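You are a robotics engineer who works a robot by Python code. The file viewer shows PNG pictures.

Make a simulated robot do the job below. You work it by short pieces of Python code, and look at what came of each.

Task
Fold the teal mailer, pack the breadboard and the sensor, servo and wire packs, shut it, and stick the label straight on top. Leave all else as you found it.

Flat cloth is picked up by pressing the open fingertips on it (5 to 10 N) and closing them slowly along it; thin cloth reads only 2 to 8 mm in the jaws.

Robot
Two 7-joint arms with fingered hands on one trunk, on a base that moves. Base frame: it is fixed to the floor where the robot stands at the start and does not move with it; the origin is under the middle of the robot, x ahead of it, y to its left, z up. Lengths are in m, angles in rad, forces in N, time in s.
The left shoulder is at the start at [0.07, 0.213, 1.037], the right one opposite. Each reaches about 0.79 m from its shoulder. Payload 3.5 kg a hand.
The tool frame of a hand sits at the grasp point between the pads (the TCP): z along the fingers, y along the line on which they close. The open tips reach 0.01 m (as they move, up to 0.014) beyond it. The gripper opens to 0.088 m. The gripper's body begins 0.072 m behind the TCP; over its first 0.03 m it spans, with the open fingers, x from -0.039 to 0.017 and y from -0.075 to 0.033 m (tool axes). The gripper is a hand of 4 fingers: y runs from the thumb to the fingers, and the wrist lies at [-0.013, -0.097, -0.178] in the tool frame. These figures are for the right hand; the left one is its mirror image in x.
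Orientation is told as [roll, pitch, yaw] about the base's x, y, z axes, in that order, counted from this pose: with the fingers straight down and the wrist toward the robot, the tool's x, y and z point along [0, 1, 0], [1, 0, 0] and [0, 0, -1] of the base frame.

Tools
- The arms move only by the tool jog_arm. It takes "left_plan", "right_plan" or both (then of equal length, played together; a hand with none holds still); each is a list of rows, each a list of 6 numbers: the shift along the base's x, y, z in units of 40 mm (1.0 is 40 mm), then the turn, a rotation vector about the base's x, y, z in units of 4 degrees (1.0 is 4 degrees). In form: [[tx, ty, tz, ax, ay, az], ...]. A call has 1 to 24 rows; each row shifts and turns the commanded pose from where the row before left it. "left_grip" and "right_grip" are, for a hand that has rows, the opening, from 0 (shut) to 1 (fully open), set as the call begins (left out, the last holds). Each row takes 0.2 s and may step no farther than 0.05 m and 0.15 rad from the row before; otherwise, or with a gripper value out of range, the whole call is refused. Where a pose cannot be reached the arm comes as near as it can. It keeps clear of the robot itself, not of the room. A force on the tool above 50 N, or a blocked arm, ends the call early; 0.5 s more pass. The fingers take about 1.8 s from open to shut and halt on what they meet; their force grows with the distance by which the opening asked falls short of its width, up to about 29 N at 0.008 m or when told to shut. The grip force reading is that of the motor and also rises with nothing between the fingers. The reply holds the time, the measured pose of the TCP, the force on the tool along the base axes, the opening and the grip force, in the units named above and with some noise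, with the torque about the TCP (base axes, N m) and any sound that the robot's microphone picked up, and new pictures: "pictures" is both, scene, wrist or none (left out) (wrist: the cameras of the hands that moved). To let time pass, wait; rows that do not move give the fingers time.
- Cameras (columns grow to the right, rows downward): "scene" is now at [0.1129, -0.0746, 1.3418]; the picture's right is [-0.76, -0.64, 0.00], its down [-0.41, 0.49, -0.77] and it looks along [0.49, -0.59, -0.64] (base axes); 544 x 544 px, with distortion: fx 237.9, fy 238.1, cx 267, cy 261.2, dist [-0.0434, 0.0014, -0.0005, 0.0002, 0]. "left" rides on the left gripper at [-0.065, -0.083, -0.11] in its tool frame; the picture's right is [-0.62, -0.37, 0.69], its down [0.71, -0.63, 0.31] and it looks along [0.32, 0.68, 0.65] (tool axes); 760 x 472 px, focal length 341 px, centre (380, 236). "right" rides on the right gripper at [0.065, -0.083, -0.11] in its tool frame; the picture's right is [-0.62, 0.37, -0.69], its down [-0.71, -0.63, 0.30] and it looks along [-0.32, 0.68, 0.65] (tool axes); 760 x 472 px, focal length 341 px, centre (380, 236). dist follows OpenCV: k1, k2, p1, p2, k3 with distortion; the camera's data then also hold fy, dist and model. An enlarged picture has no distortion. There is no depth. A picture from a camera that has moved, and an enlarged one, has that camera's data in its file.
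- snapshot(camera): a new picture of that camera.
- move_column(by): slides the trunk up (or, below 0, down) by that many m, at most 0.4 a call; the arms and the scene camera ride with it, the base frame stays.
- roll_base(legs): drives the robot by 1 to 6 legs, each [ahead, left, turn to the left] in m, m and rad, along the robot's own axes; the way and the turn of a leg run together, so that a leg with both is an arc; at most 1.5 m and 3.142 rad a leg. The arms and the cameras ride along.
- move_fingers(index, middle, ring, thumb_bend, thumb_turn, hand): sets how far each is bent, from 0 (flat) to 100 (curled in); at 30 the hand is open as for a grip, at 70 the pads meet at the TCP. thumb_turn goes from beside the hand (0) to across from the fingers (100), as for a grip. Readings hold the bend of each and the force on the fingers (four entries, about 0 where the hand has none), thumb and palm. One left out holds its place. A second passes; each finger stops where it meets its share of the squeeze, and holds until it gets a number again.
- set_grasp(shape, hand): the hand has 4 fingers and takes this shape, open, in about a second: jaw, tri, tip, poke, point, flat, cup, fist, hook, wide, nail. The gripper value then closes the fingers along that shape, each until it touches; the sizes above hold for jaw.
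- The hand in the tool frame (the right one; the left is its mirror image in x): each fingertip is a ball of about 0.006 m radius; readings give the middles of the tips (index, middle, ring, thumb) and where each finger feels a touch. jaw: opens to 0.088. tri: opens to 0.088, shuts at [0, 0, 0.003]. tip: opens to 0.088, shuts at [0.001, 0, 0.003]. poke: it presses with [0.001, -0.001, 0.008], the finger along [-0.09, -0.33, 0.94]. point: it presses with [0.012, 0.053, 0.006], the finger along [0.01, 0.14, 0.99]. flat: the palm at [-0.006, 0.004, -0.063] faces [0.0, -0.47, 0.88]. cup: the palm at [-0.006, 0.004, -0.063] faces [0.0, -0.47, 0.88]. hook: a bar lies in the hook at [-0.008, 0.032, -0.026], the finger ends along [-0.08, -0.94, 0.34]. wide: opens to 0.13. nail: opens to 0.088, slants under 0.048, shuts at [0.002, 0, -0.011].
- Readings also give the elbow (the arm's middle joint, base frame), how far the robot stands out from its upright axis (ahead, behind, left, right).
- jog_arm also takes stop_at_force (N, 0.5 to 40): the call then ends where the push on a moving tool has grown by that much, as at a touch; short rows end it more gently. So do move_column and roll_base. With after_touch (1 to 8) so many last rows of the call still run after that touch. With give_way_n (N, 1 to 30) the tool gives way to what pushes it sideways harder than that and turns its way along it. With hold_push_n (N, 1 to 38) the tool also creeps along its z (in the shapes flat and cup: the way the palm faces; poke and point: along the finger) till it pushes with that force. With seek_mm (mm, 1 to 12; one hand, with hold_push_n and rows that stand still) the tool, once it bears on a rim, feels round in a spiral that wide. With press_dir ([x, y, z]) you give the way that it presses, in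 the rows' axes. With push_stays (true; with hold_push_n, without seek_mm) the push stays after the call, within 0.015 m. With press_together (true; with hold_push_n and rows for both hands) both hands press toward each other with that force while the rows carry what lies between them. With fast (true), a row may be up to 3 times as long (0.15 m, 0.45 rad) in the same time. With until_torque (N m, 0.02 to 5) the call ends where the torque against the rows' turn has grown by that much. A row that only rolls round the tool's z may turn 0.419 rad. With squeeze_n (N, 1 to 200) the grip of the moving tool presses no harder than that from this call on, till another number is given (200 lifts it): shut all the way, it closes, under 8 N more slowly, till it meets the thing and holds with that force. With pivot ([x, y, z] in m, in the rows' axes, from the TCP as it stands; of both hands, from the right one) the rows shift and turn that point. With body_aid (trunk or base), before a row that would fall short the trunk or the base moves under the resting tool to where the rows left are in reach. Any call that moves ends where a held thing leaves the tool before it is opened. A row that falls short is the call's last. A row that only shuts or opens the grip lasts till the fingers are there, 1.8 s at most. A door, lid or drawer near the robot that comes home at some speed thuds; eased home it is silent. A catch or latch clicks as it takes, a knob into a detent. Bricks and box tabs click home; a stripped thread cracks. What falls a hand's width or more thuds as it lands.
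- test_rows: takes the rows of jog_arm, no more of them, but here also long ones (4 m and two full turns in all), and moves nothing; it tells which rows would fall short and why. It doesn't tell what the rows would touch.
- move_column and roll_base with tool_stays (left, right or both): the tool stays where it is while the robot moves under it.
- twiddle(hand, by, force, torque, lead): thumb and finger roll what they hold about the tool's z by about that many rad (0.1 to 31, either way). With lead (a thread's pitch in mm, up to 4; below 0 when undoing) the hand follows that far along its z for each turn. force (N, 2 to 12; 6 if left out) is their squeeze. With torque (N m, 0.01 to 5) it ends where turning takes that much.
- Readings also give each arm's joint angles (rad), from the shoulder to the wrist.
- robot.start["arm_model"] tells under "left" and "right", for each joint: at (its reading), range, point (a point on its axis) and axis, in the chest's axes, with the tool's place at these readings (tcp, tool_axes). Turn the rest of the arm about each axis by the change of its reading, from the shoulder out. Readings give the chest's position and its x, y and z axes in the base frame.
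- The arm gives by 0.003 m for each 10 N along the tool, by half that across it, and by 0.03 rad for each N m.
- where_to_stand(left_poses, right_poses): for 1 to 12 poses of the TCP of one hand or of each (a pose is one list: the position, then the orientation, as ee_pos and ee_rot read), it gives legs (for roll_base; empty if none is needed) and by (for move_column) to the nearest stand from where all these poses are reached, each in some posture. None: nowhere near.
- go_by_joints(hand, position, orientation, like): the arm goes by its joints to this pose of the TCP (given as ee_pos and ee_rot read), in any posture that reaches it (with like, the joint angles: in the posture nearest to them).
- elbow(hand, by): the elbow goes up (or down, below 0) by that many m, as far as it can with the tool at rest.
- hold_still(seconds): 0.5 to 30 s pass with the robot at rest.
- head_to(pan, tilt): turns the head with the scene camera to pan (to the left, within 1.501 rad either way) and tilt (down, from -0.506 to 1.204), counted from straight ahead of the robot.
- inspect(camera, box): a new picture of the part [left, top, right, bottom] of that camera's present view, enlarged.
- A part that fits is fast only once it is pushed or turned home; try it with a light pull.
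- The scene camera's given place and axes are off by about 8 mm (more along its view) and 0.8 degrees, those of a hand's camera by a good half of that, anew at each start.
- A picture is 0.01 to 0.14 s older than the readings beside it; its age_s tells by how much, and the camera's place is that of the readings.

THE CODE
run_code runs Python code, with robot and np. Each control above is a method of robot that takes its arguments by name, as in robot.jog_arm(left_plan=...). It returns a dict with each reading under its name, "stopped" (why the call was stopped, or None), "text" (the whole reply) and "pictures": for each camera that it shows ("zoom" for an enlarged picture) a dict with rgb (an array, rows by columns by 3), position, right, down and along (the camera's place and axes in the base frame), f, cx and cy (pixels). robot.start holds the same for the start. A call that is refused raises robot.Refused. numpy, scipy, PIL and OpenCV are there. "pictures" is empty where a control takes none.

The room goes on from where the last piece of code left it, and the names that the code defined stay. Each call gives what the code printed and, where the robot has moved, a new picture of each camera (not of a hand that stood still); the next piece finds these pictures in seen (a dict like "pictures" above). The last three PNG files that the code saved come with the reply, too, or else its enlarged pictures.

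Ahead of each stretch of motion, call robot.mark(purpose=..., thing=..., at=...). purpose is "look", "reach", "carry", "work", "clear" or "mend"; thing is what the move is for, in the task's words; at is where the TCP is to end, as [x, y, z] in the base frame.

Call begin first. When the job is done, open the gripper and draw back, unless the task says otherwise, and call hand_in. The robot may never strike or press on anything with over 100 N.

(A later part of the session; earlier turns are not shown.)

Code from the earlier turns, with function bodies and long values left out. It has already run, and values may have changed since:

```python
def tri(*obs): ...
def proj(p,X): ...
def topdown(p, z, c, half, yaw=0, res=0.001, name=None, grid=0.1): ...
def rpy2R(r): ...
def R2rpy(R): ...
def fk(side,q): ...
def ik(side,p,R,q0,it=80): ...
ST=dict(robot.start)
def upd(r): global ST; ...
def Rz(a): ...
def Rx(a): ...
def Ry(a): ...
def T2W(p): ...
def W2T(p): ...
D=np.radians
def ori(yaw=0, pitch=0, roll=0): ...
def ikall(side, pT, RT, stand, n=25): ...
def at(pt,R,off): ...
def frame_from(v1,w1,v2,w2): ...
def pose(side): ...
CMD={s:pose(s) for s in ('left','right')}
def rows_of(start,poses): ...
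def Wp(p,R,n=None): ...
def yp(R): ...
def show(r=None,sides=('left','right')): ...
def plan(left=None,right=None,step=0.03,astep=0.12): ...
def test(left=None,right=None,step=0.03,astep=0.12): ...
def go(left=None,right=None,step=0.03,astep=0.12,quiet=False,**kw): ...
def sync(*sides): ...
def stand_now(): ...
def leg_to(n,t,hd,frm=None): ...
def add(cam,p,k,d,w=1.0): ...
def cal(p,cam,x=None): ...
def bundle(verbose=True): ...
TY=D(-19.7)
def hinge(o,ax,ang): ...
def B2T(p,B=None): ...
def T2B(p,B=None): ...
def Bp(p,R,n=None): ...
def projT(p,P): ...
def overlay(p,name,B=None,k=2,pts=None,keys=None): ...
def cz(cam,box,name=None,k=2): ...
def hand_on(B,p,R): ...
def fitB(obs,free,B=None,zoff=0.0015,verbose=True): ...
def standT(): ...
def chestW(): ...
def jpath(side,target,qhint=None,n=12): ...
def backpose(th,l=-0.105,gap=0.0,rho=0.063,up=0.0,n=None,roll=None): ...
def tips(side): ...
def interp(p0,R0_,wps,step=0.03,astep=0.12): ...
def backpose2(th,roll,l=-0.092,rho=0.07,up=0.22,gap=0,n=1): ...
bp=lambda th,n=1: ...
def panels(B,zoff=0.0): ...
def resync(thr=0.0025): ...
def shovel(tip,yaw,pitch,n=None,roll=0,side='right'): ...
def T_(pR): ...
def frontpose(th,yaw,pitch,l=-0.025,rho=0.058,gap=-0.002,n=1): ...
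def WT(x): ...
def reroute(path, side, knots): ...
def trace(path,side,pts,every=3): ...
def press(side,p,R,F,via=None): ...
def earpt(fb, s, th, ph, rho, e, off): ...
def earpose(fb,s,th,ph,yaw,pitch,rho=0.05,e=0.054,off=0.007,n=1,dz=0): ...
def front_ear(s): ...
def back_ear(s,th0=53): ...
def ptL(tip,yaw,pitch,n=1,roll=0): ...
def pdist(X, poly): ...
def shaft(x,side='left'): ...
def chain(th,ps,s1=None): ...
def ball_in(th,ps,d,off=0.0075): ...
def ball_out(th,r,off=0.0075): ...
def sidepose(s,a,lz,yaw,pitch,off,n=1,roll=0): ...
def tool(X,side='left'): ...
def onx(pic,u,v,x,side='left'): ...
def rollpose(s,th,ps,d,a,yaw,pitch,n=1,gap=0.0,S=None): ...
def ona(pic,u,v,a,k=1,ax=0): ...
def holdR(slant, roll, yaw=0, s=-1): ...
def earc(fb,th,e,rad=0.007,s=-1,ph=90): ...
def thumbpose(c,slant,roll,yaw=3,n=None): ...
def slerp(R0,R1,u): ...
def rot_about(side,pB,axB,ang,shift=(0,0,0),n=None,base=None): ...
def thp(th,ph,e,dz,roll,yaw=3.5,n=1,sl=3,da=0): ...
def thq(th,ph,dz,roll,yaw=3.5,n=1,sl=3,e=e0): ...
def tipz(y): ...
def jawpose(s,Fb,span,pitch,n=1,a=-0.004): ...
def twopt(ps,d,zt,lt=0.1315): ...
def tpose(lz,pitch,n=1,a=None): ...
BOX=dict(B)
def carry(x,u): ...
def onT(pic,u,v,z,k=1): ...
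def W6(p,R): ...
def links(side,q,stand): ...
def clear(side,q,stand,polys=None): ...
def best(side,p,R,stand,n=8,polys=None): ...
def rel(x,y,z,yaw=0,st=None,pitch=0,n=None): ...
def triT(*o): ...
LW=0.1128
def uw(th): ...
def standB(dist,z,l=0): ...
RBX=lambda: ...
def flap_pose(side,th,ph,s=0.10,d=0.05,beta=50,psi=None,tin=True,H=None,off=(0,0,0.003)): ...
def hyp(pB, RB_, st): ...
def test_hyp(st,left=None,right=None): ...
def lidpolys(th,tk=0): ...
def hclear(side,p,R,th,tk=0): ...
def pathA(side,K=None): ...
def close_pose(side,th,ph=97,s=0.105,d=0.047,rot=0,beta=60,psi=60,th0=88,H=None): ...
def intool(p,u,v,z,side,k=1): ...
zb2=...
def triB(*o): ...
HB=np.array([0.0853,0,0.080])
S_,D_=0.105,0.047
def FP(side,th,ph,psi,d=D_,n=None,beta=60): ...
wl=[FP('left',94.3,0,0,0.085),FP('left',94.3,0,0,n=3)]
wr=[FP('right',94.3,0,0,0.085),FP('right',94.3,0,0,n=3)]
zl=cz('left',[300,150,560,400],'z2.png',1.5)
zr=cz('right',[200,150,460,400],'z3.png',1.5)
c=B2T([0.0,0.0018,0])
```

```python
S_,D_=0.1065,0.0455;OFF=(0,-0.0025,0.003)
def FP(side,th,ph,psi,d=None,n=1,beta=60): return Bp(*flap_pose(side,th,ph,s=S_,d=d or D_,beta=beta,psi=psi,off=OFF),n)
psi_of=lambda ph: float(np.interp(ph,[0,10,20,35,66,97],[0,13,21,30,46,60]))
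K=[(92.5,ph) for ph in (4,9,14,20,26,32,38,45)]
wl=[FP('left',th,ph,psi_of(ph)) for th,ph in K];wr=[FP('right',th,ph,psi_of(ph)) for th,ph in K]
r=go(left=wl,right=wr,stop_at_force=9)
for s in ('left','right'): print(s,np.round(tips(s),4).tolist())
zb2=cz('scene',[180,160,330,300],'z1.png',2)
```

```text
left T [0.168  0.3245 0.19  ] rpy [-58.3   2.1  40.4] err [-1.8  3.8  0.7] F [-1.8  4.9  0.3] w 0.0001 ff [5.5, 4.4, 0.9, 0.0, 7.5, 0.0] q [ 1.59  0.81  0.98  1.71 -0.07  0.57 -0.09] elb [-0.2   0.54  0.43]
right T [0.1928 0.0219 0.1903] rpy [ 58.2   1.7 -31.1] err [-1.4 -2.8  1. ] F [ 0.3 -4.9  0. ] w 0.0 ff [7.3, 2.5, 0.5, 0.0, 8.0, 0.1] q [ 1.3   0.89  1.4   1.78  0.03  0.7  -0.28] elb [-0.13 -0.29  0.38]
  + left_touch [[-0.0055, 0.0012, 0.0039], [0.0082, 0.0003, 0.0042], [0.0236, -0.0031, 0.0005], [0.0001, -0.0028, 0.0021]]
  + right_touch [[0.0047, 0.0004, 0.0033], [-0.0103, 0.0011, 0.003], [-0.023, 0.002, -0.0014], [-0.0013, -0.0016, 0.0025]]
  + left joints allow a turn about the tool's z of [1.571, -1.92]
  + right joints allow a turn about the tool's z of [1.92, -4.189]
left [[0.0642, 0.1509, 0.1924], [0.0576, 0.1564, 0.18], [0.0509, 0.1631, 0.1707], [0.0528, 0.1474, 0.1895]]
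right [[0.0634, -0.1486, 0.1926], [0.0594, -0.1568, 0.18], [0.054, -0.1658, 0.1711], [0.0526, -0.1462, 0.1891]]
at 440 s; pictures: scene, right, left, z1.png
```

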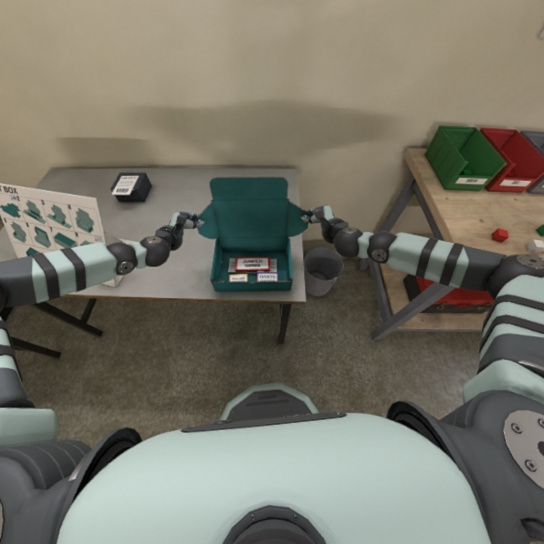

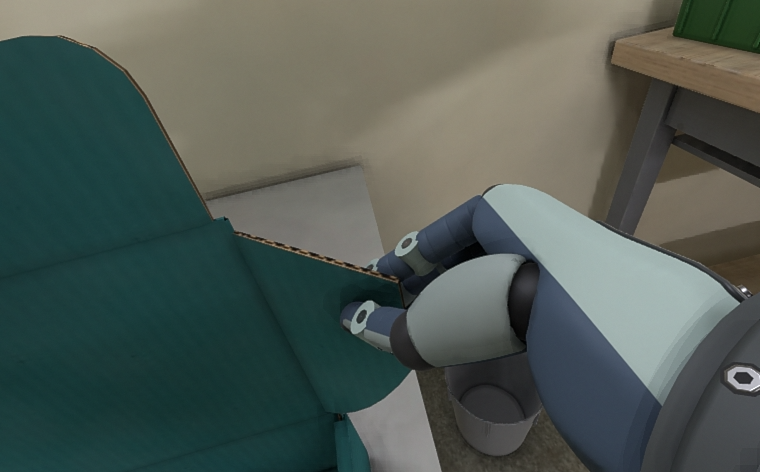

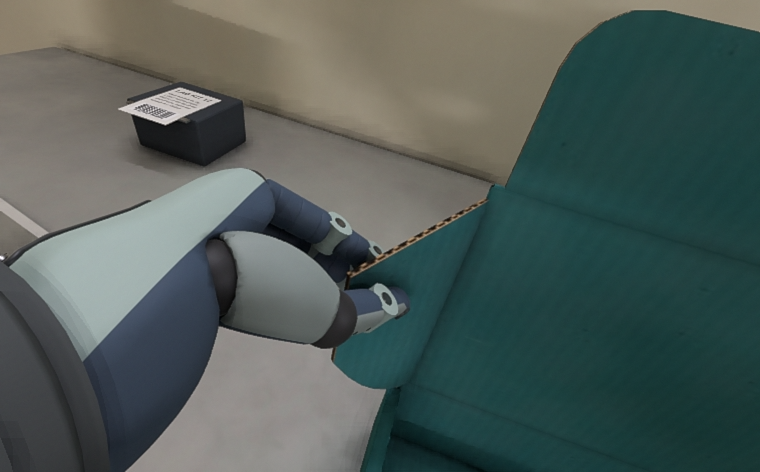

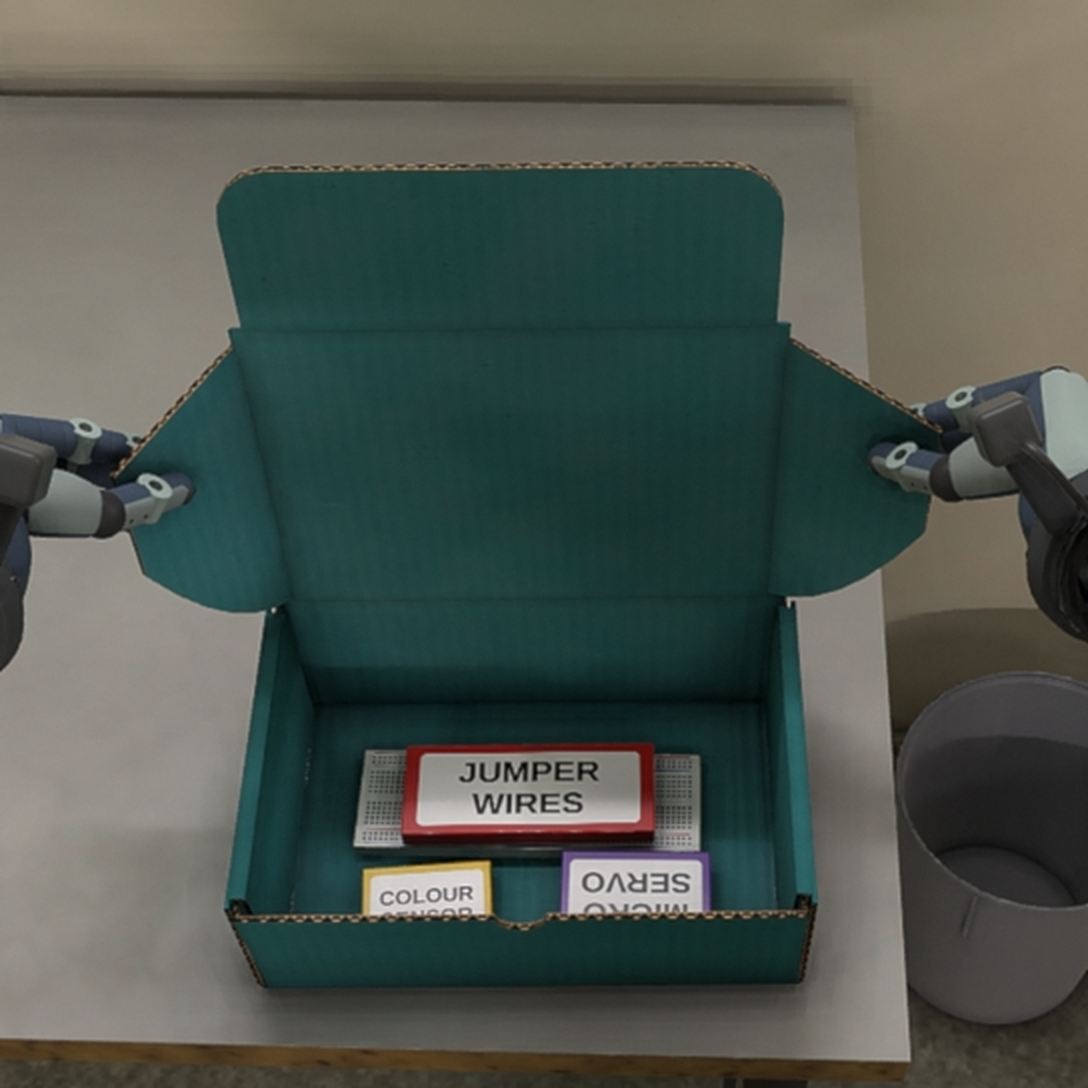

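```python
pl=cal(seen['left'],'left');pr=cal(seen['right'],'right')
obs=[(zb2,2,'f',2,(231,916)),(zb2,2,'f',3,(808,913)),(zb2,2,'base',1,(266,987)),(zb2,2,'base',0,(800,982)),(zb2,2,'lid',2,(230,329)),(zb2,2,'lid',3,(789,323)),(zb2,2,'flL',5,(116,477)),(zb2,2,'flR',5,(940,431)),(zb2,2,'flL',4,(141,568)),(zb2,2,'flR',4,(926,530)),
     (pl,1,'flL',5,(349,275)),(pl,1,'lid',2,(493,186)),(pr,1,'flR',5,(399,280)),(pr,1,'lid',3,(226,219))]
B0=dict(BOX);B0.update(flL=45,flR=35)
B1=fitB(obs,['n','t','yaw','lid','flL','flR'],B0);print(B1)
```

```text
fit {'n': 0.1107, 't': 0.1762, 'yaw': 1.7034, 'lid': -1.9663, 'flL': 45.5544, 'flR': 23.6257} res [ 1.1 -1.3 -1.9 -0.5 -2.3 -0.6 -1.   1.3  0.8  1.   0.6  2.4 -1.5 -2.7  0.3  1.1  1.9  1.7 -1.1  1.9 -0.   0.2  2.2  5.  -3.1 -2.5 -0.2 -2.3]
{'n': 0.11072002144617026, 't': 0.17622308379256052, 'yaw': 1.703372965517169, 'b': 85.69391133584983, 'lid': -1.9662943155927426, 'flR': 23.625733011753915, 'z': 0.0, 'rx': 0.0, 'ry': 0.0, 'oL': 90, 'f': 86.8153310791411, 'efR': 90, 'ebR': 90, 'efL': 90, 'ebL': 90, 'iL': 180, 'oR': 90, 'iR': 180, 'flL': 45.554437444209775}
at 440 s; pictures: none, as the robot has not moved
```

```python
BOX.update(B1)
def pinch_pt(side):
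    t=tips(side);return (t[0]*0.3+t[1]*0.2+t[3]*0.5)
def flap_coords(side,th):
    sg=1 if side=='left' else -1;u,w=uw(th);x=pinch_pt(side)-HB;x[1]-=sg*LW
    return x@u,np.hypot(x@w,x[1]),np.degrees(np.arctan2(x@w,sg*x[1]))
th_now=180-(BOX['b']+BOX['lid']);print(th_now)
for s in ('left','right'): print(s,np.round(pinch_pt(s),4),np.round(flap_coords(s,th_now),4))
def flap_path(side,th0,keys,shift=(0,0,0),psi0=None,rot=None):
    # keys: (theta, phi, psi); increments on the present command, in the present box frame
    sg=1 if side=='left' else -1;s,d,ph0=flap_coords(side,th0);Rb=Rz(TY+D(BOX['yaw']));out=[]
    P=lambda th,ph: HB+s*uw(th)[0]+np.array([0,sg*LW,0])+d*(np.cos(D(ph))*np.array([0,sg,0])+np.sin(D(ph))*uw(th)[1])
    c0=CMD[side][0]+CMD[side][1]@np.array(OFF)
    for i,(th,ph,R) in enumerate(keys):
        f=(i+1)/len(keys);Rw=Rb@R
        out.append((c0+Rb@(P(th,ph)-P(th0,ph0)+np.array(shift)*f)-Rw@np.array(OFF),Rw,1))
    return out
def Rflap(side,th,psi,beta=60): return flap_pose(side,th,0,beta=beta,psi=psi)[1]
def Rnow(side): return Rz(-TY-D(BOX['yaw']))@CMD[side][1]
W={}
for s in ('left','right'):
    ph0=flap_coords(s,th_now)[2];N=8
    W[s]=flap_path(s,th_now,[(th_now+(93-th_now)*f,ph0+(75-ph0)*f,slerp(Rnow(s),Rflap(s,92,52),f)) for f in np.arange(1,N+1)/N],shift=(0.012,0,-0.001))
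    print(s,[np.round(T2B(W2T(x[0])),3).tolist() for x in W[s][::2]+W[s][-1:]])
t=test(**W)
```

```text
96.27238297974291
left [0.062  0.1444 0.1885] [ 0.1053  0.0472 47.9522]
right [ 0.0777 -0.1544  0.1883] [ 0.1068  0.046  25.0146]
left [[0.062, 0.141, 0.189], [0.06, 0.136, 0.189], [0.059, 0.131, 0.188], [0.058, 0.126, 0.188], [0.058, 0.123, 0.187]]
right [[0.075, -0.152, 0.19], [0.068, -0.146, 0.19], [0.063, -0.138, 0.19], [0.06, -0.129, 0.189], [0.059, -0.124, 0.189]]
TEST {'left': 8, 'right': 8} every row is in reach
left fingertips at the last pose, as now bent (base frame): [[0.437, -0.735, 0.97], [0.431, -0.729, 0.959], [0.424, -0.722, 0.948], [0.425, -0.738, 0.967]]
right fingertips at the last pose, as now bent (base frame): [[0.36, -0.97, 0.972], [0.353, -0.973, 0.959], [0.344, -0.979, 0.95], [0.353, -0.961, 0.969]]
at 440 s; pictures: scene
```

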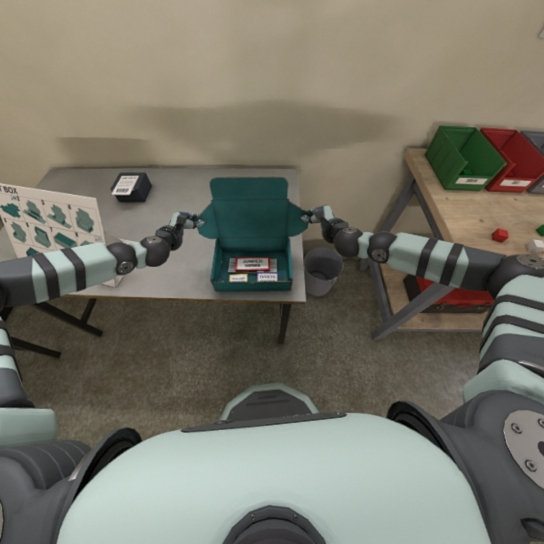

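```python
r=go(**W,stop_at_force=10)
zb2=cz('scene',[180,160,330,300],'z1.png',2)
for s in ('left','right'): print(s,np.round(tips(s),4).tolist())
```

```text
left T [0.1624 0.3045 0.1907] rpy [-58.4   1.1  54.6] err [-2.4  3.3  3.3] F [-0.2  6.1  1.9] w 0.0001 ff [8.2, 6.8, 0.1, 0.0, 9.2, 0.1] q [1.54 0.7  1.08 1.79 0.13 0.98 0.13] elb [-0.18  0.52  0.42]
right T [0.1696 0.0516 0.1912] rpy [ 58.3   1.  -50.7] err [-3.3 -2.2  2.2] F [-1.6 -5.8  2. ] w 0.0 ff [11.8, 0.6, 0.1, 0.1, 8.3, 0.1] q [ 1.2   0.7   1.5   1.87  0.13  1.29 -0.1 ] elb [-0.11 -0.24  0.36]
  + left_touch [[-0.0053, 0.0029, 0.0042], [0.0082, 0.0007, 0.0072], None, [-0.0003, -0.0085, -0.0179]]
  + right_touch [[0.0056, 0.0017, 0.0053], [-0.0093, -0.0007, 0.0044], None, [0.0011, -0.0039, 0.0006]]
  + left joints allow a turn about the tool's z of [3.84, -3.84]
  + right joints allow a turn about the tool's z of [0.0, 0.0]
left [[0.0628, 0.1273, 0.1931], [0.0558, 0.1308, 0.1809], [0.045, 0.1355, 0.1715], [0.0534, 0.119, 0.1905]]
right [[0.0633, -0.1264, 0.1926], [0.0543, -0.13, 0.1802], [0.0481, -0.139, 0.1724], [0.0524, -0.1189, 0.1914]]
at 442 s; pictures: scene, right, left, z1.png
```

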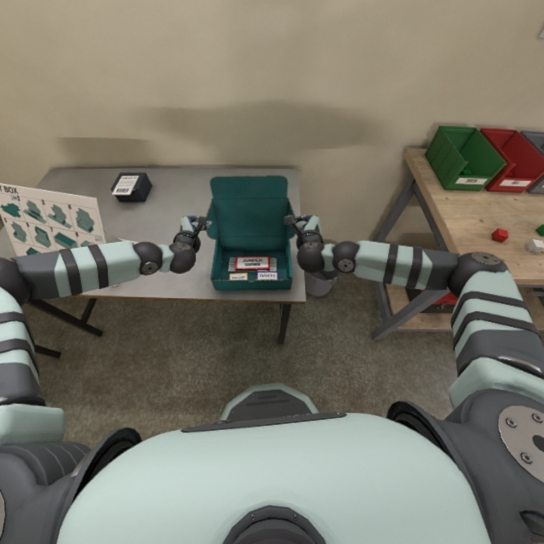

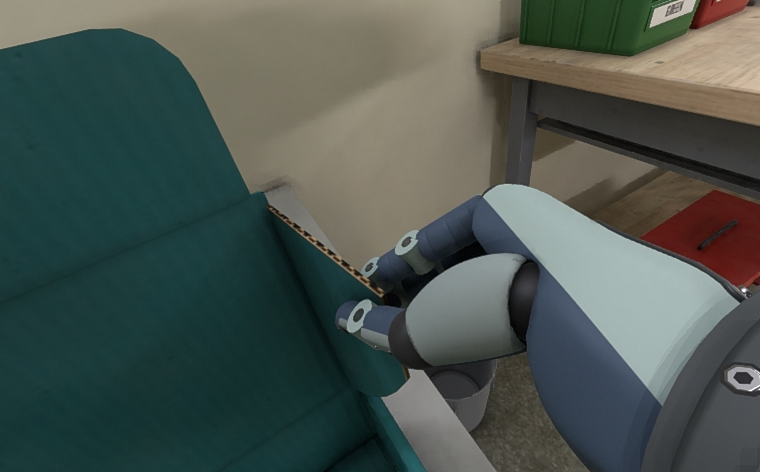

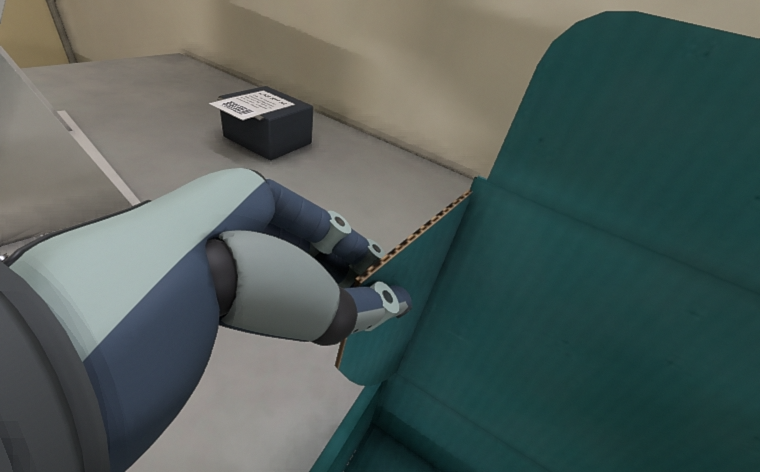

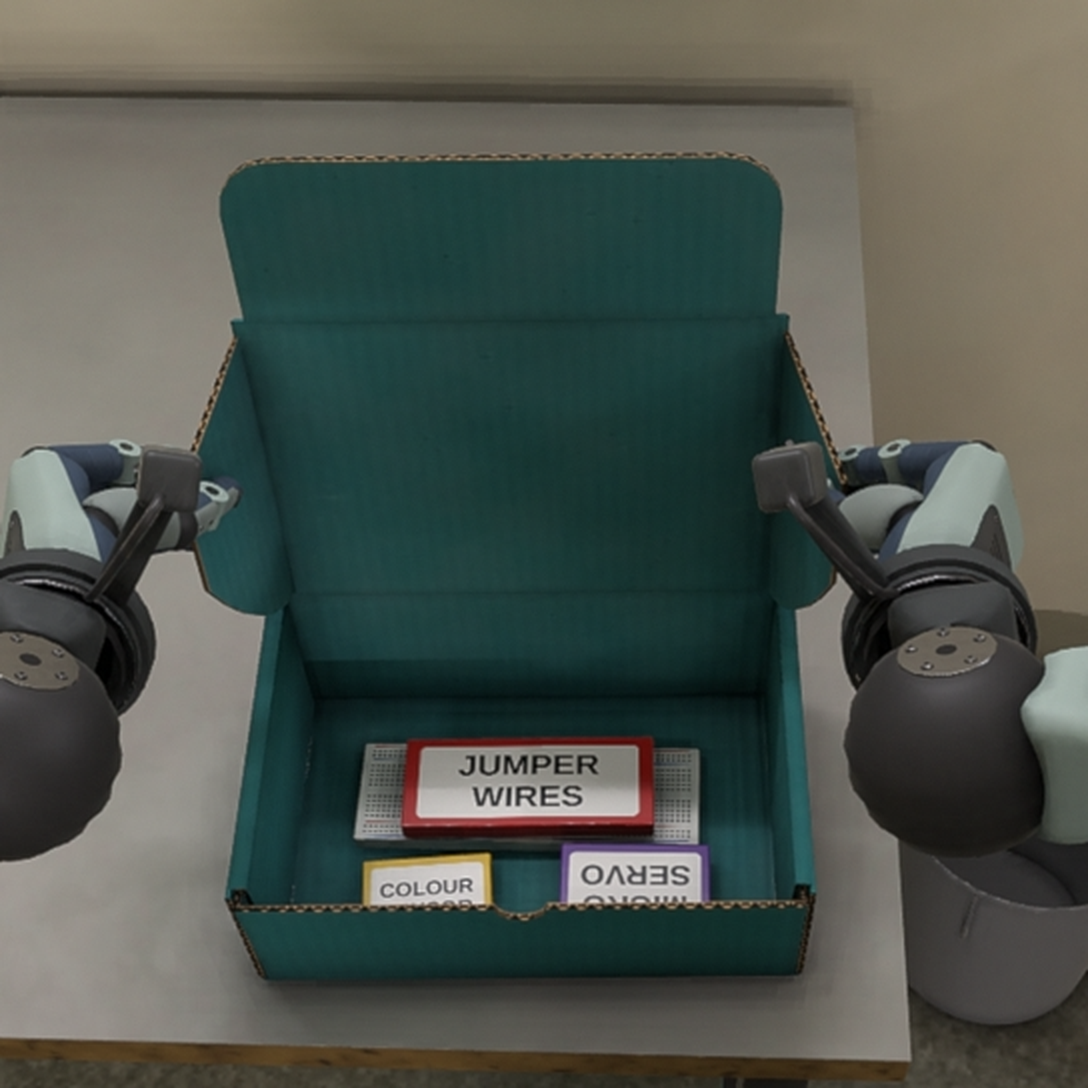

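```python
pl=cal(seen['left'],'left');pr=cal(seen['right'],'right')
obs=[(zb2,2,'f',2,(231,909)),(zb2,2,'f',3,(808,905)),(zb2,2,'base',1,(266,978)),(zb2,2,'base',0,(800,974)),(zb2,2,'lid',2,(232,321)),(zb2,2,'lid',3,(789,315)),(zb2,2,'flL',4,(207,589)),(zb2,2,'flR',4,(833,583)),
     (pl,1,'flL',5,(357,281)),(pl,1,'flL',4,(337,366)),(pl,1,'lid',2,(475,178)),(pr,1,'flR',5,(385,295)),(pr,1,'flR',4,(409,377)),(pr,1,'lid',3,(265,193))]
B0=dict(BOX);B0.update(flL=75,flR=75)
B1=fitB(obs,['n','t','yaw','lid','flL','flR'],B0)
B2=fitB(obs,['n','t','yaw','lid','flL','flR','b','ry','z'],B1)
BOX.update(B1);th_now=180-(BOX['b']+BOX['lid']);print(th_now)
for s in ('left','right'): print(s,np.round(pinch_pt(s),4),np.round(flap_coords(s,th_now),4))
```

```text
fit {'n': 0.1149, 't': 0.177, 'yaw': 1.5951, 'lid': -2.3488, 'flL': 72.1377, 'flR': 71.0063} res [ 1.4 -2.8 -2.8 -1.  -2.1 -0.8 -1.9  1.1  0.9  0.3  0.2  2.2 -1.6 -1.1  0.3  0.8  0.1  0.7 -2.6  2.5  4.   4.5 -1.6 -2.4 -0.   0.8 -2.7 -1.5]
fit {'n': 0.1152, 't': 0.177, 'yaw': 1.5718, 'lid': 1.3688, 'flL': 71.9194, 'flR': 70.8722, 'b': 82.7284, 'ry': -0.74, 'z': -0.0002} res [ 1.6 -1.3 -2.8  0.6 -1.8 -0.4 -2.   1.6  0.6  0.1  0.3  2.1 -1.4 -1.7  0.3  0.3 -0.7  2.  -1.4  1.1  4.2  3.6 -0.7 -0.9 -1.1 -0.5 -3.  -2.5]
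96.6548780884329
left [0.0522 0.1233 0.1893] [ 0.1048  0.0468 77.0161]
right [ 0.0521 -0.1239  0.1895] [ 0.1049  0.047  76.2945]
at 442 s; pictures: none, as the robot has not moved
```

```python
W={}
for s in ('left','right'):
    ph0=flap_coords(s,th_now)[2];N=4
    W[s]=flap_path(s,th_now,[(th_now+(91-th_now)*f,ph0+13*f,slerp(Rnow(s),Rflap(s,88,61),f)) for f in np.arange(1,N+1)/N],shift=(0.004,0,0.001))
t=test(**W)
if 'every row' in t['text']:
    r=go(**W,stop_at_force=10)
    print(ST['left_bend'],ST['right_bend'])
    zb2=cz('scene',[180,160,330,300],'z1.png',2)
```

```text
TEST {'left': 4, 'right': 4} every row is in reach
left fingertips at the last pose, as now bent (base frame): [[0.426, -0.74, 0.968], [0.42, -0.736, 0.955], [0.411, -0.731, 0.945], [0.415, -0.747, 0.964]]
right fingertips at the last pose, as now bent (base frame): [[0.355, -0.959, 0.969], [0.347, -0.959, 0.956], [0.338, -0.964, 0.947], [0.35, -0.947, 0.967]]
left T [0.1531 0.2951 0.1885] rpy [-61.6  -1.2  63.8] err [-3.5  4.8  4. ] F [-0.3  7.   2.6] w 0.0001 ff [9.4, 7.8, 0.1, 0.1, 10.2, 0.0] q [1.46 0.63 1.14 1.81 0.14 1.26 0.2 ] elb [-0.17  0.5   0.41]
right T [0.161  0.0618 0.1883] rpy [ 62.   -1.2 -60.3] err [-2.9 -2.4  2.1] F [-1.  -6.4  1.6] w 0.0 ff [13.4, 1.1, 0.1, 0.1, 8.8, 0.0] q [ 1.24  0.57  1.36  1.82  0.02  1.54 -0.01] elb [-0.09 -0.21  0.36]
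  + left_touch [[-0.0059, 0.0041, 0.0046], [0.0071, 0.0017, 0.0081], None, [0.0003, -0.0102, -0.0183]]
  + right_touch [[0.006, 0.0021, 0.0045], [-0.0073, -0.0014, 0.0057], None, [0.0009, -0.0035, 0.0007]]
  + left joints allow a turn about the tool's z of [1.222, -0.698]
  + right joints allow a turn about the tool's z of [1.571, -1.571]
[67.0, 70.0, 72.0, 70.0, 100.0] [67.0, 71.0, 70.0, 69.0, 100.0]
at 444 s; pictures: scene, right, left, z1.png
```

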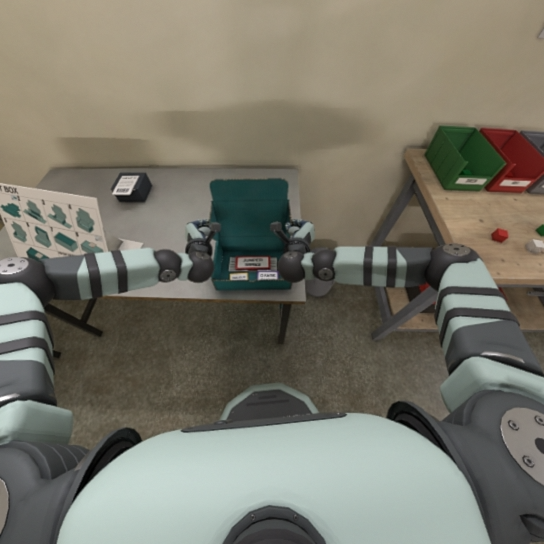

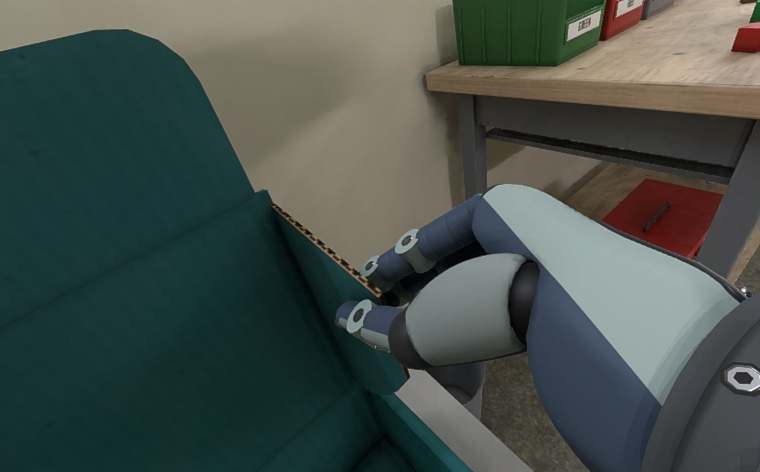

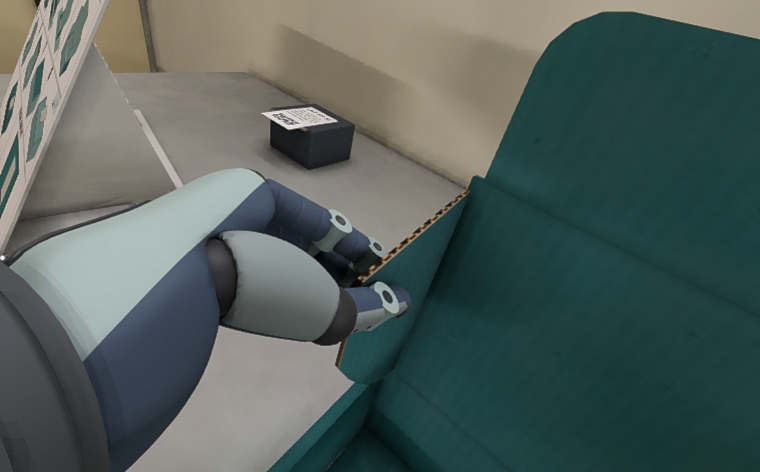

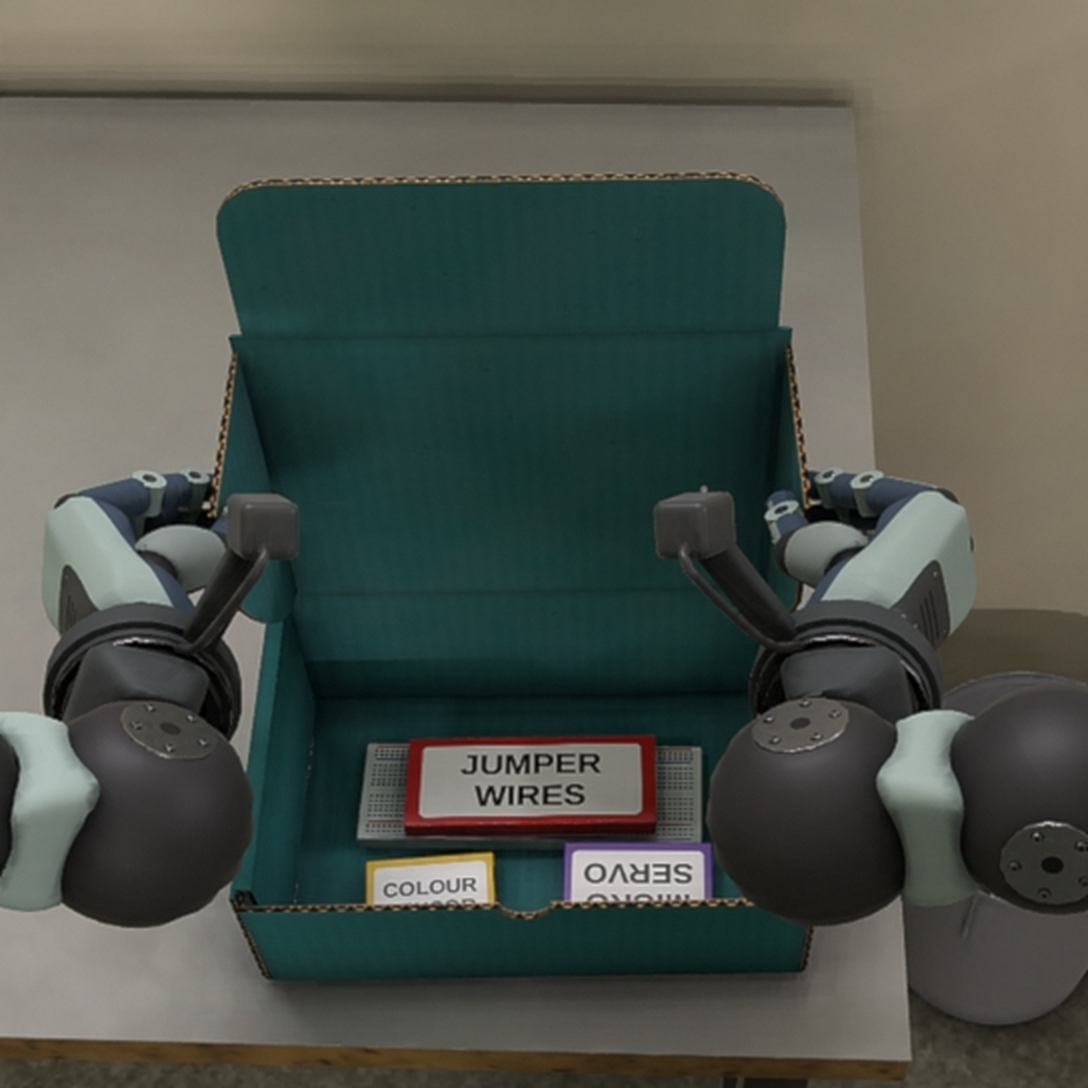

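```python
r=upd(robot.move_fingers(thumb_bend=48,hand='left'));show(r)
r=upd(robot.move_fingers(thumb_bend=48,hand='right'));show(r)
print(ST['left_bend'],ST['right_bend'])
for s in ('left','right'): print(s,np.round(tips(s),4).tolist())
zb2=cz('scene',[180,160,330,300],'z1.png',2)
zl=cz('left',[260,150,560,450],'z2.png',1.5);zr=cz('right',[200,150,500,450],'z3.png',1.5)
```

```text
left T [0.154  0.2902 0.188 ] rpy [-61.7  -0.7  63.2] err [-2.6 -0.1  3.5] F [-0.9  1.5  0.9] w 0.0267 ff [2.2, 0.2, 0.2, 0.0, 0.0, 0.0] q [1.46 0.62 1.13 1.81 0.14 1.25 0.2 ] elb [-0.17  0.5   0.4 ]
right T [0.1606 0.0617 0.1888] rpy [ 61.9  -1.1 -60.2] err [-3.4 -2.6  2.6] F [-0.1 -3.8  2.3] w 0.0 ff [10.9, 0.7, 0.0, 0.0, 7.7, 0.0] q [ 1.24  0.56  1.36  1.82  0.02  1.54 -0.01] elb [-0.09 -0.21  0.36]
  + left_mean force [0.19, 3.72, 0.76]
  + left_touch [[-0.0067, 0.0058, 0.0065], None, None, None]
  + right_mean force [-1.45, -4.19, 2.05]
  + right_touch [[0.0058, 0.0021, 0.005], [-0.0082, 0.0003, 0.005], None, [-0.0002, -0.0034, 0.0012]]
left T [0.1547 0.2898 0.1865] rpy [-61.6  -0.7  63. ] err [-1.9 -0.5  2. ] F [0.3 2.3 1.4] w 0.0276 ff [1.8, 0.5, 0.0, 0.0, 0.0, 0.0] q [1.46 0.62 1.13 1.8  0.13 1.24 0.2 ] elb [-0.17  0.5   0.4 ]
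right T [0.1618 0.064  0.1882] rpy [ 61.9  -1.  -59.7] err [-2.2 -0.3  2. ] F [-0.6 -1.8  1.9] w 0.0234 ff [2.0, 0.0, 0.0, 0.0, 0.0, 0.1] q [ 1.25  0.56  1.36  1.82  0.02  1.53 -0.  ] elb [-0.09 -0.21  0.36]
  + left_mean force [-0.11, 2.27, 1.19]
  + left_touch [[-0.0083, 0.0054, 0.0079], [0.0078, 0.0006, 0.0076], None, None]
  + right_mean force [-1.04, -2.09, 1.17]
  + right_touch [[0.007, 0.0026, 0.0057], None, None, None]
[61.0, 70.0, 72.0, 54.0, 100.0] [64.0, 70.0, 70.0, 52.0, 100.0]
left [[0.0537, 0.1166, 0.1896], [0.0441, 0.1163, 0.1757], [0.0325, 0.1189, 0.1666], [0.0289, 0.0828, 0.1826]]
right [[0.0532, -0.1172, 0.1913], [0.0449, -0.1177, 0.178], [0.0361, -0.1257, 0.1688], [0.0312, -0.0863, 0.1841]]
at 446 s; pictures: scene, right, left, z1.png, z2.png, z3.png
```

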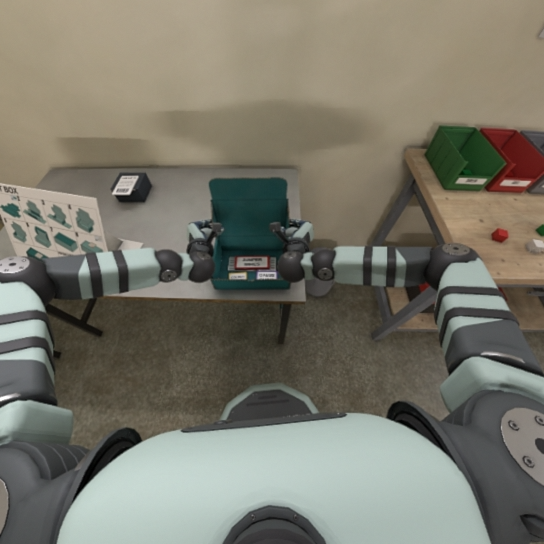

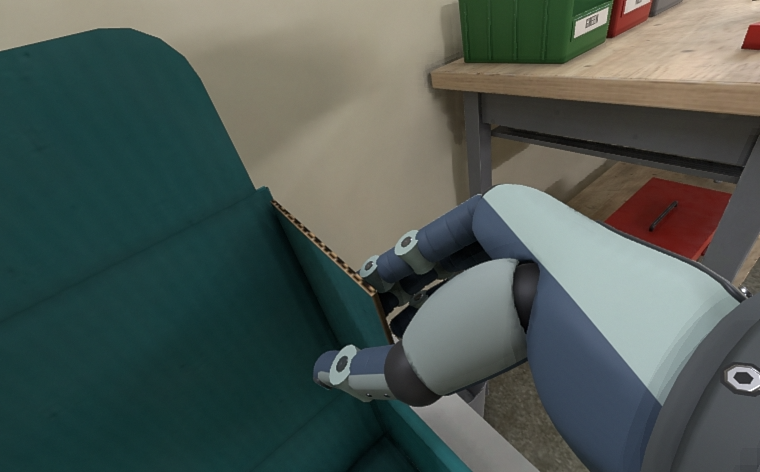

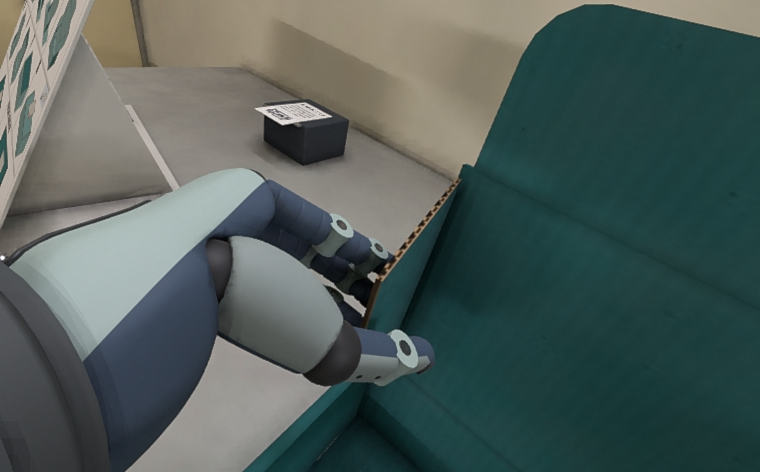

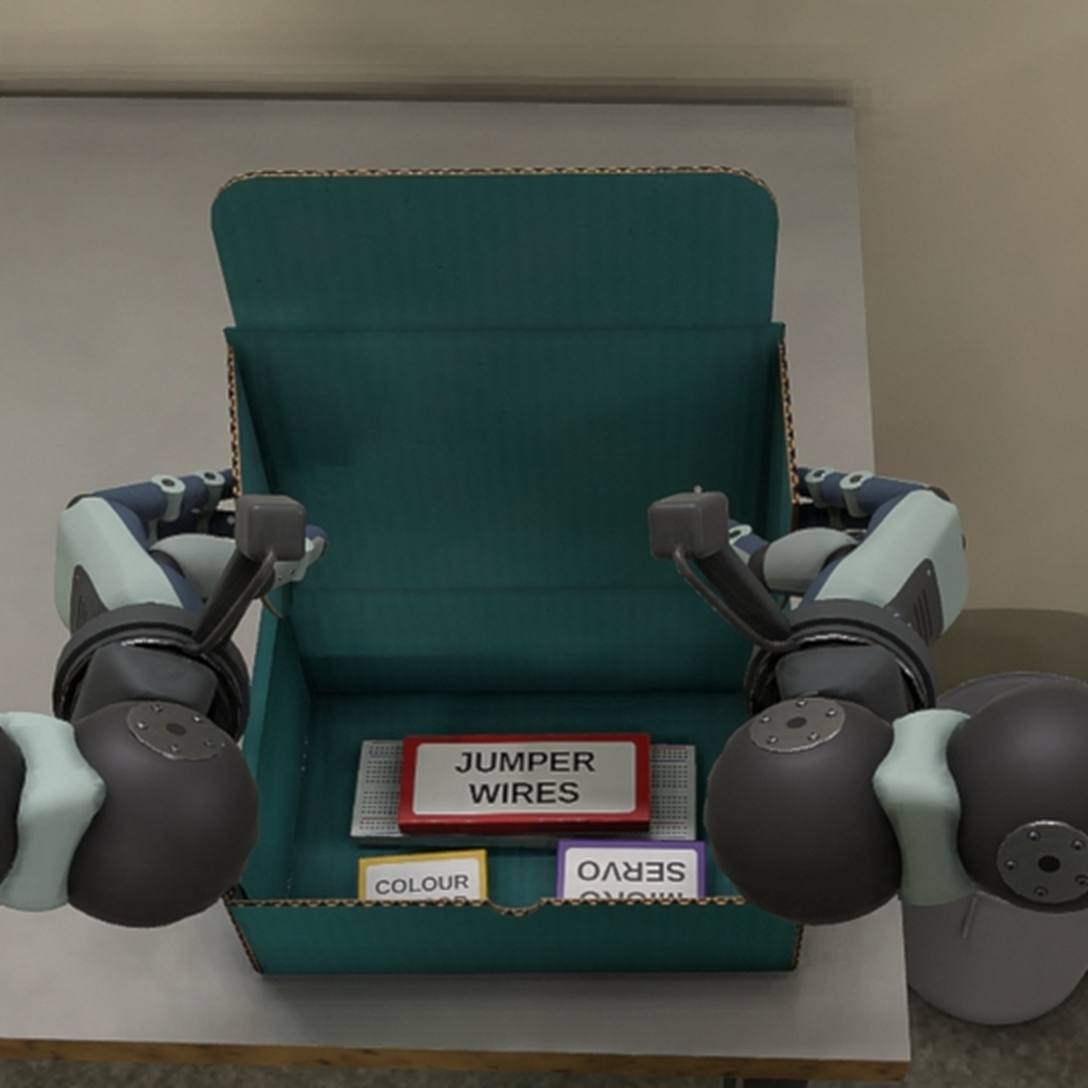

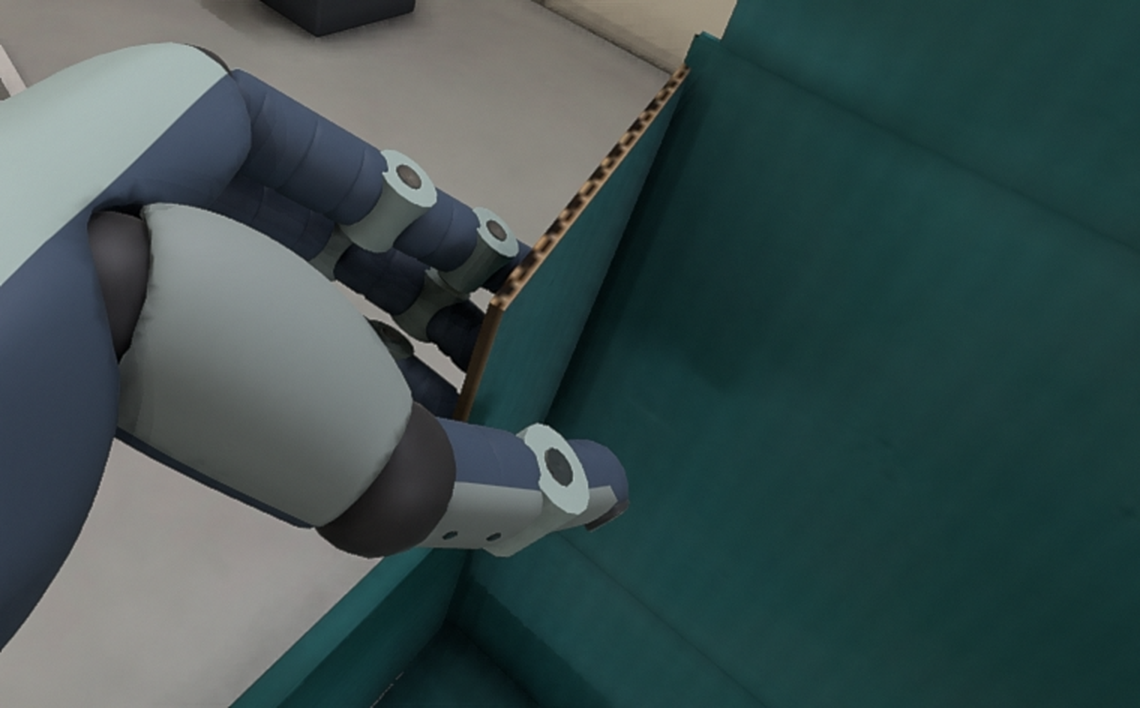

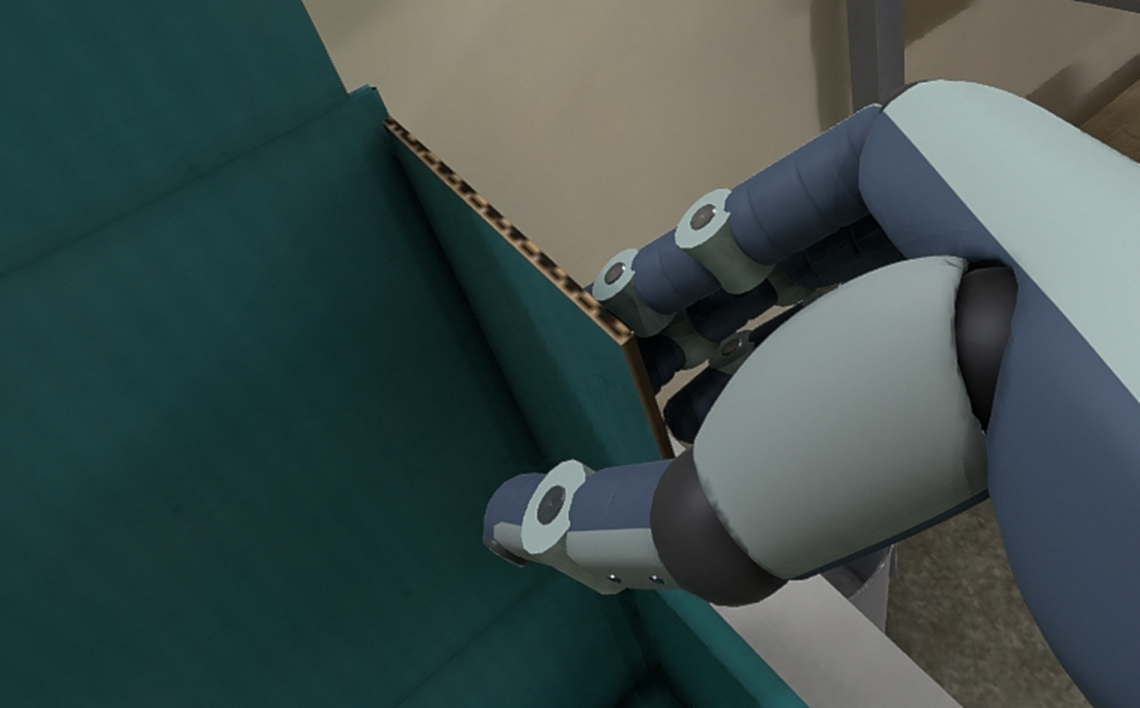

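```python
obs=[(zb2,2,'f',2,(225,903)),(zb2,2,'base',1,(262,972)),(zb2,2,'base',0,(794,969)),(zb2,2,'lid',2,(224,328)),(zb2,2,'lid',3,(784,323)),(zb2,2,'flR',5,(795,503)),(zb2,2,'flL',6,(229,346)),(zb2,2,'flR',6,(781,341)),
     (zl,1.5,'flL',5,(497,306)),(zl,1.5,'flL',6,(686,68)),(zl,1.5,'lid',2,(699,35)),(zr,1.5,'flR',5,(629,340)),(zr,1.5,'flR',6,(388,121)),(zr,1.5,'lid',3,(372,88))]
B0=dict(BOX);B0.update(flL=90,flR=90)
B1=fitB(obs,['n','t','yaw','lid','flL','flR'],B0)
BOX.update(B1);th_now=180-(BOX['b']+BOX['lid']);print(th_now)
print('R corner',triB((zr,1.5,629,340),(zb2,2,795,503)),'R hinge',triB((zr,1.5,388,121),(zb2,2,781,341)),'L hinge',triB((zl,1.5,686,68),(zb2,2,229,346)))
for s in ('left','right'): print(s,np.round(tips(s),4).tolist())
print(np.round([T2B(x) for x in panels(BOX)['flL']],4))
```

```text
fit {'n': 0.116, 't': 0.1811, 'yaw': 0.9738, 'lid': 0.583, 'flL': 95.9275, 'flR': 84.9842} res [-1.2 -2.3 -5.3 -0.2 -4.3  3.8 -0.2  1.  -0.9  4.4 -0.1  1.7  1.  -2.9 -1.8  0.7 -2.3  3.7  6.   3.9 -0.9  5.9 -1.5 -2.  -7.1 -2.5  0.4 -0.8]
93.72310386978194
R corner (array([ 0.0265, -0.1175,  0.2066]), array([0.001, 0.001])) R hinge (array([ 0.0996, -0.1136,  0.2242]), array([0.0004, 0.0004])) L hinge (array([0.0879, 0.1107, 0.2315]), array([0.0004, 0.0004]))
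left [[0.0514, 0.1131, 0.1896], [0.0417, 0.1127, 0.1757], [0.0301, 0.1152, 0.1666], [0.0269, 0.0791, 0.1826]]
right [[0.0534, -0.1206, 0.1913], [0.045, -0.1212, 0.178], [0.0364, -0.1294, 0.1688], [0.031, -0.09, 0.1841]]
[[0.0856 0.1128 0.0823]
 [0.0691 0.111  0.0894]
 [0.052  0.1092 0.1035]
 [0.0363 0.1074 0.1226]
 [0.0223 0.1058 0.1515]
 [0.0259 0.1058 0.2069]
 [0.095  0.1128 0.228 ]]
at 446 s; pictures: none, as the robot has not moved
```

```python
def lid_path(side,th0,ths,dl=0,shift=(0,0,0),rot=0.4,lead=0):
    # the index tip rides with the lid about its hinge; dl: inward step taken first
    sg=1 if side=='left' else -1;Rb=Rz(TY+D(BOX['yaw']));off=np.array(ST[side+'_fingertips'][0]);x=tips(side)[0]-HB
    c0=CMD[side][0]+CMD[side][1]@off;out=[]
    for i in range(lead): out.append((c0+Rb@np.array([0,-sg*dl*(i+1)/lead,0])-CMD[side][1]@off,CMD[side][1],1))
    for i,th in enumerate(ths):
        f=(i+1)/len(ths);Rw=Rb@Ry(-D(rot*(th0-th)))@Rb.T@CMD[side][1]
        out.append((c0+Rb@(Ry(-D(th0-th))@x-x+np.array(shift)*f+np.array([0,-sg*dl*(1 if lead else f),0]))-Rw@off,Rw,1))
    return out
ths=np.linspace(th_now,62,9)[1:]
W=dict(left=lid_path('left',th_now,ths,0.0,(0.005,0,0),lead=2),right=lid_path('right',th_now,ths,0.0075,(0.005,0,0),lead=2))
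for s in W: print(s,[np.round(T2B(W2T(x[0])),3).tolist() for x in W[s][1::2]])
t=test(**W)
if 'every row' in t['text']:
    robot.mark(purpose='work',thing='mailer lid',at=list(map(float,W['left'][-1][0])))
    r=go(**W,stop_at_force=6)
    zb2=cz('scene',[180,160,330,300],'z1.png',2)
    zl=cz('left',[260,150,560,450],'z2.png',1.5);zr=cz('right',[200,150,500,450],'z3.png',1.5)
    for s in ('left','right'): print(s,np.round(tips(s),4).tolist())
```

```text
left [[0.043, 0.109, 0.185], [0.029, 0.109, 0.178], [0.017, 0.109, 0.17], [0.006, 0.109, 0.16], [-0.004, 0.109, 0.148]]
right [[0.046, -0.11, 0.186], [0.032, -0.11, 0.18], [0.02, -0.11, 0.172], [0.008, -0.11, 0.162], [-0.002, -0.11, 0.151]]
TEST {'left': 10, 'right': 10} every row is in reach
left fingertips at the last pose, as now bent (base frame): [[0.385, -0.724, 0.934], [0.379, -0.722, 0.918], [0.371, -0.717, 0.907], [0.353, -0.749, 0.922]]
right fingertips at the last pose, as now bent (base frame): [[0.313, -0.938, 0.936], [0.308, -0.937, 0.922], [0.299, -0.942, 0.91], [0.303, -0.902, 0.924]]
left T [0.108  0.2887 0.1494] rpy [-72.8  -6.4  63.5] err [-2.  -0.8  1.4] F [ 0.2 -0.  -0.9] w 0.0288 ff [0.1, 0.0, 0.1, 0.0, 0.1, 0.0] q [ 1.65  0.21  0.36  1.81 -0.37  1.55  0.55] elb [-0.12  0.4   0.44]
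right T [0.1142 0.0731 0.1505] rpy [ 72.8  -7.3 -60.5] err [-1.8  2.2 -0.2] F [-0.3  0.5  0.8] w 0.0258 ff [0.0, 0.1, 0.0, 0.0, 0.0, 0.0] q [ 1.44  0.29  0.78  1.79 -0.07  1.77  0.48] elb [-0.07 -0.13  0.39]
  + left joints allow a turn about the tool's z of [1.571, -0.524]
  + right joints allow a turn about the tool's z of [1.396, -1.571]
left [[0.0064, 0.1135, 0.1561], [-0.0026, 0.1124, 0.1391], [-0.012, 0.1148, 0.1277], [-0.0187, 0.0788, 0.1427]]
right [[0.007, -0.1111, 0.1571], [-0.0002, -0.1114, 0.1409], [-0.0066, -0.1195, 0.13], [-0.0152, -0.0801, 0.1437]]
at 450 s; pictures: scene, right, left, z1.png, z2.png, z3.png
```

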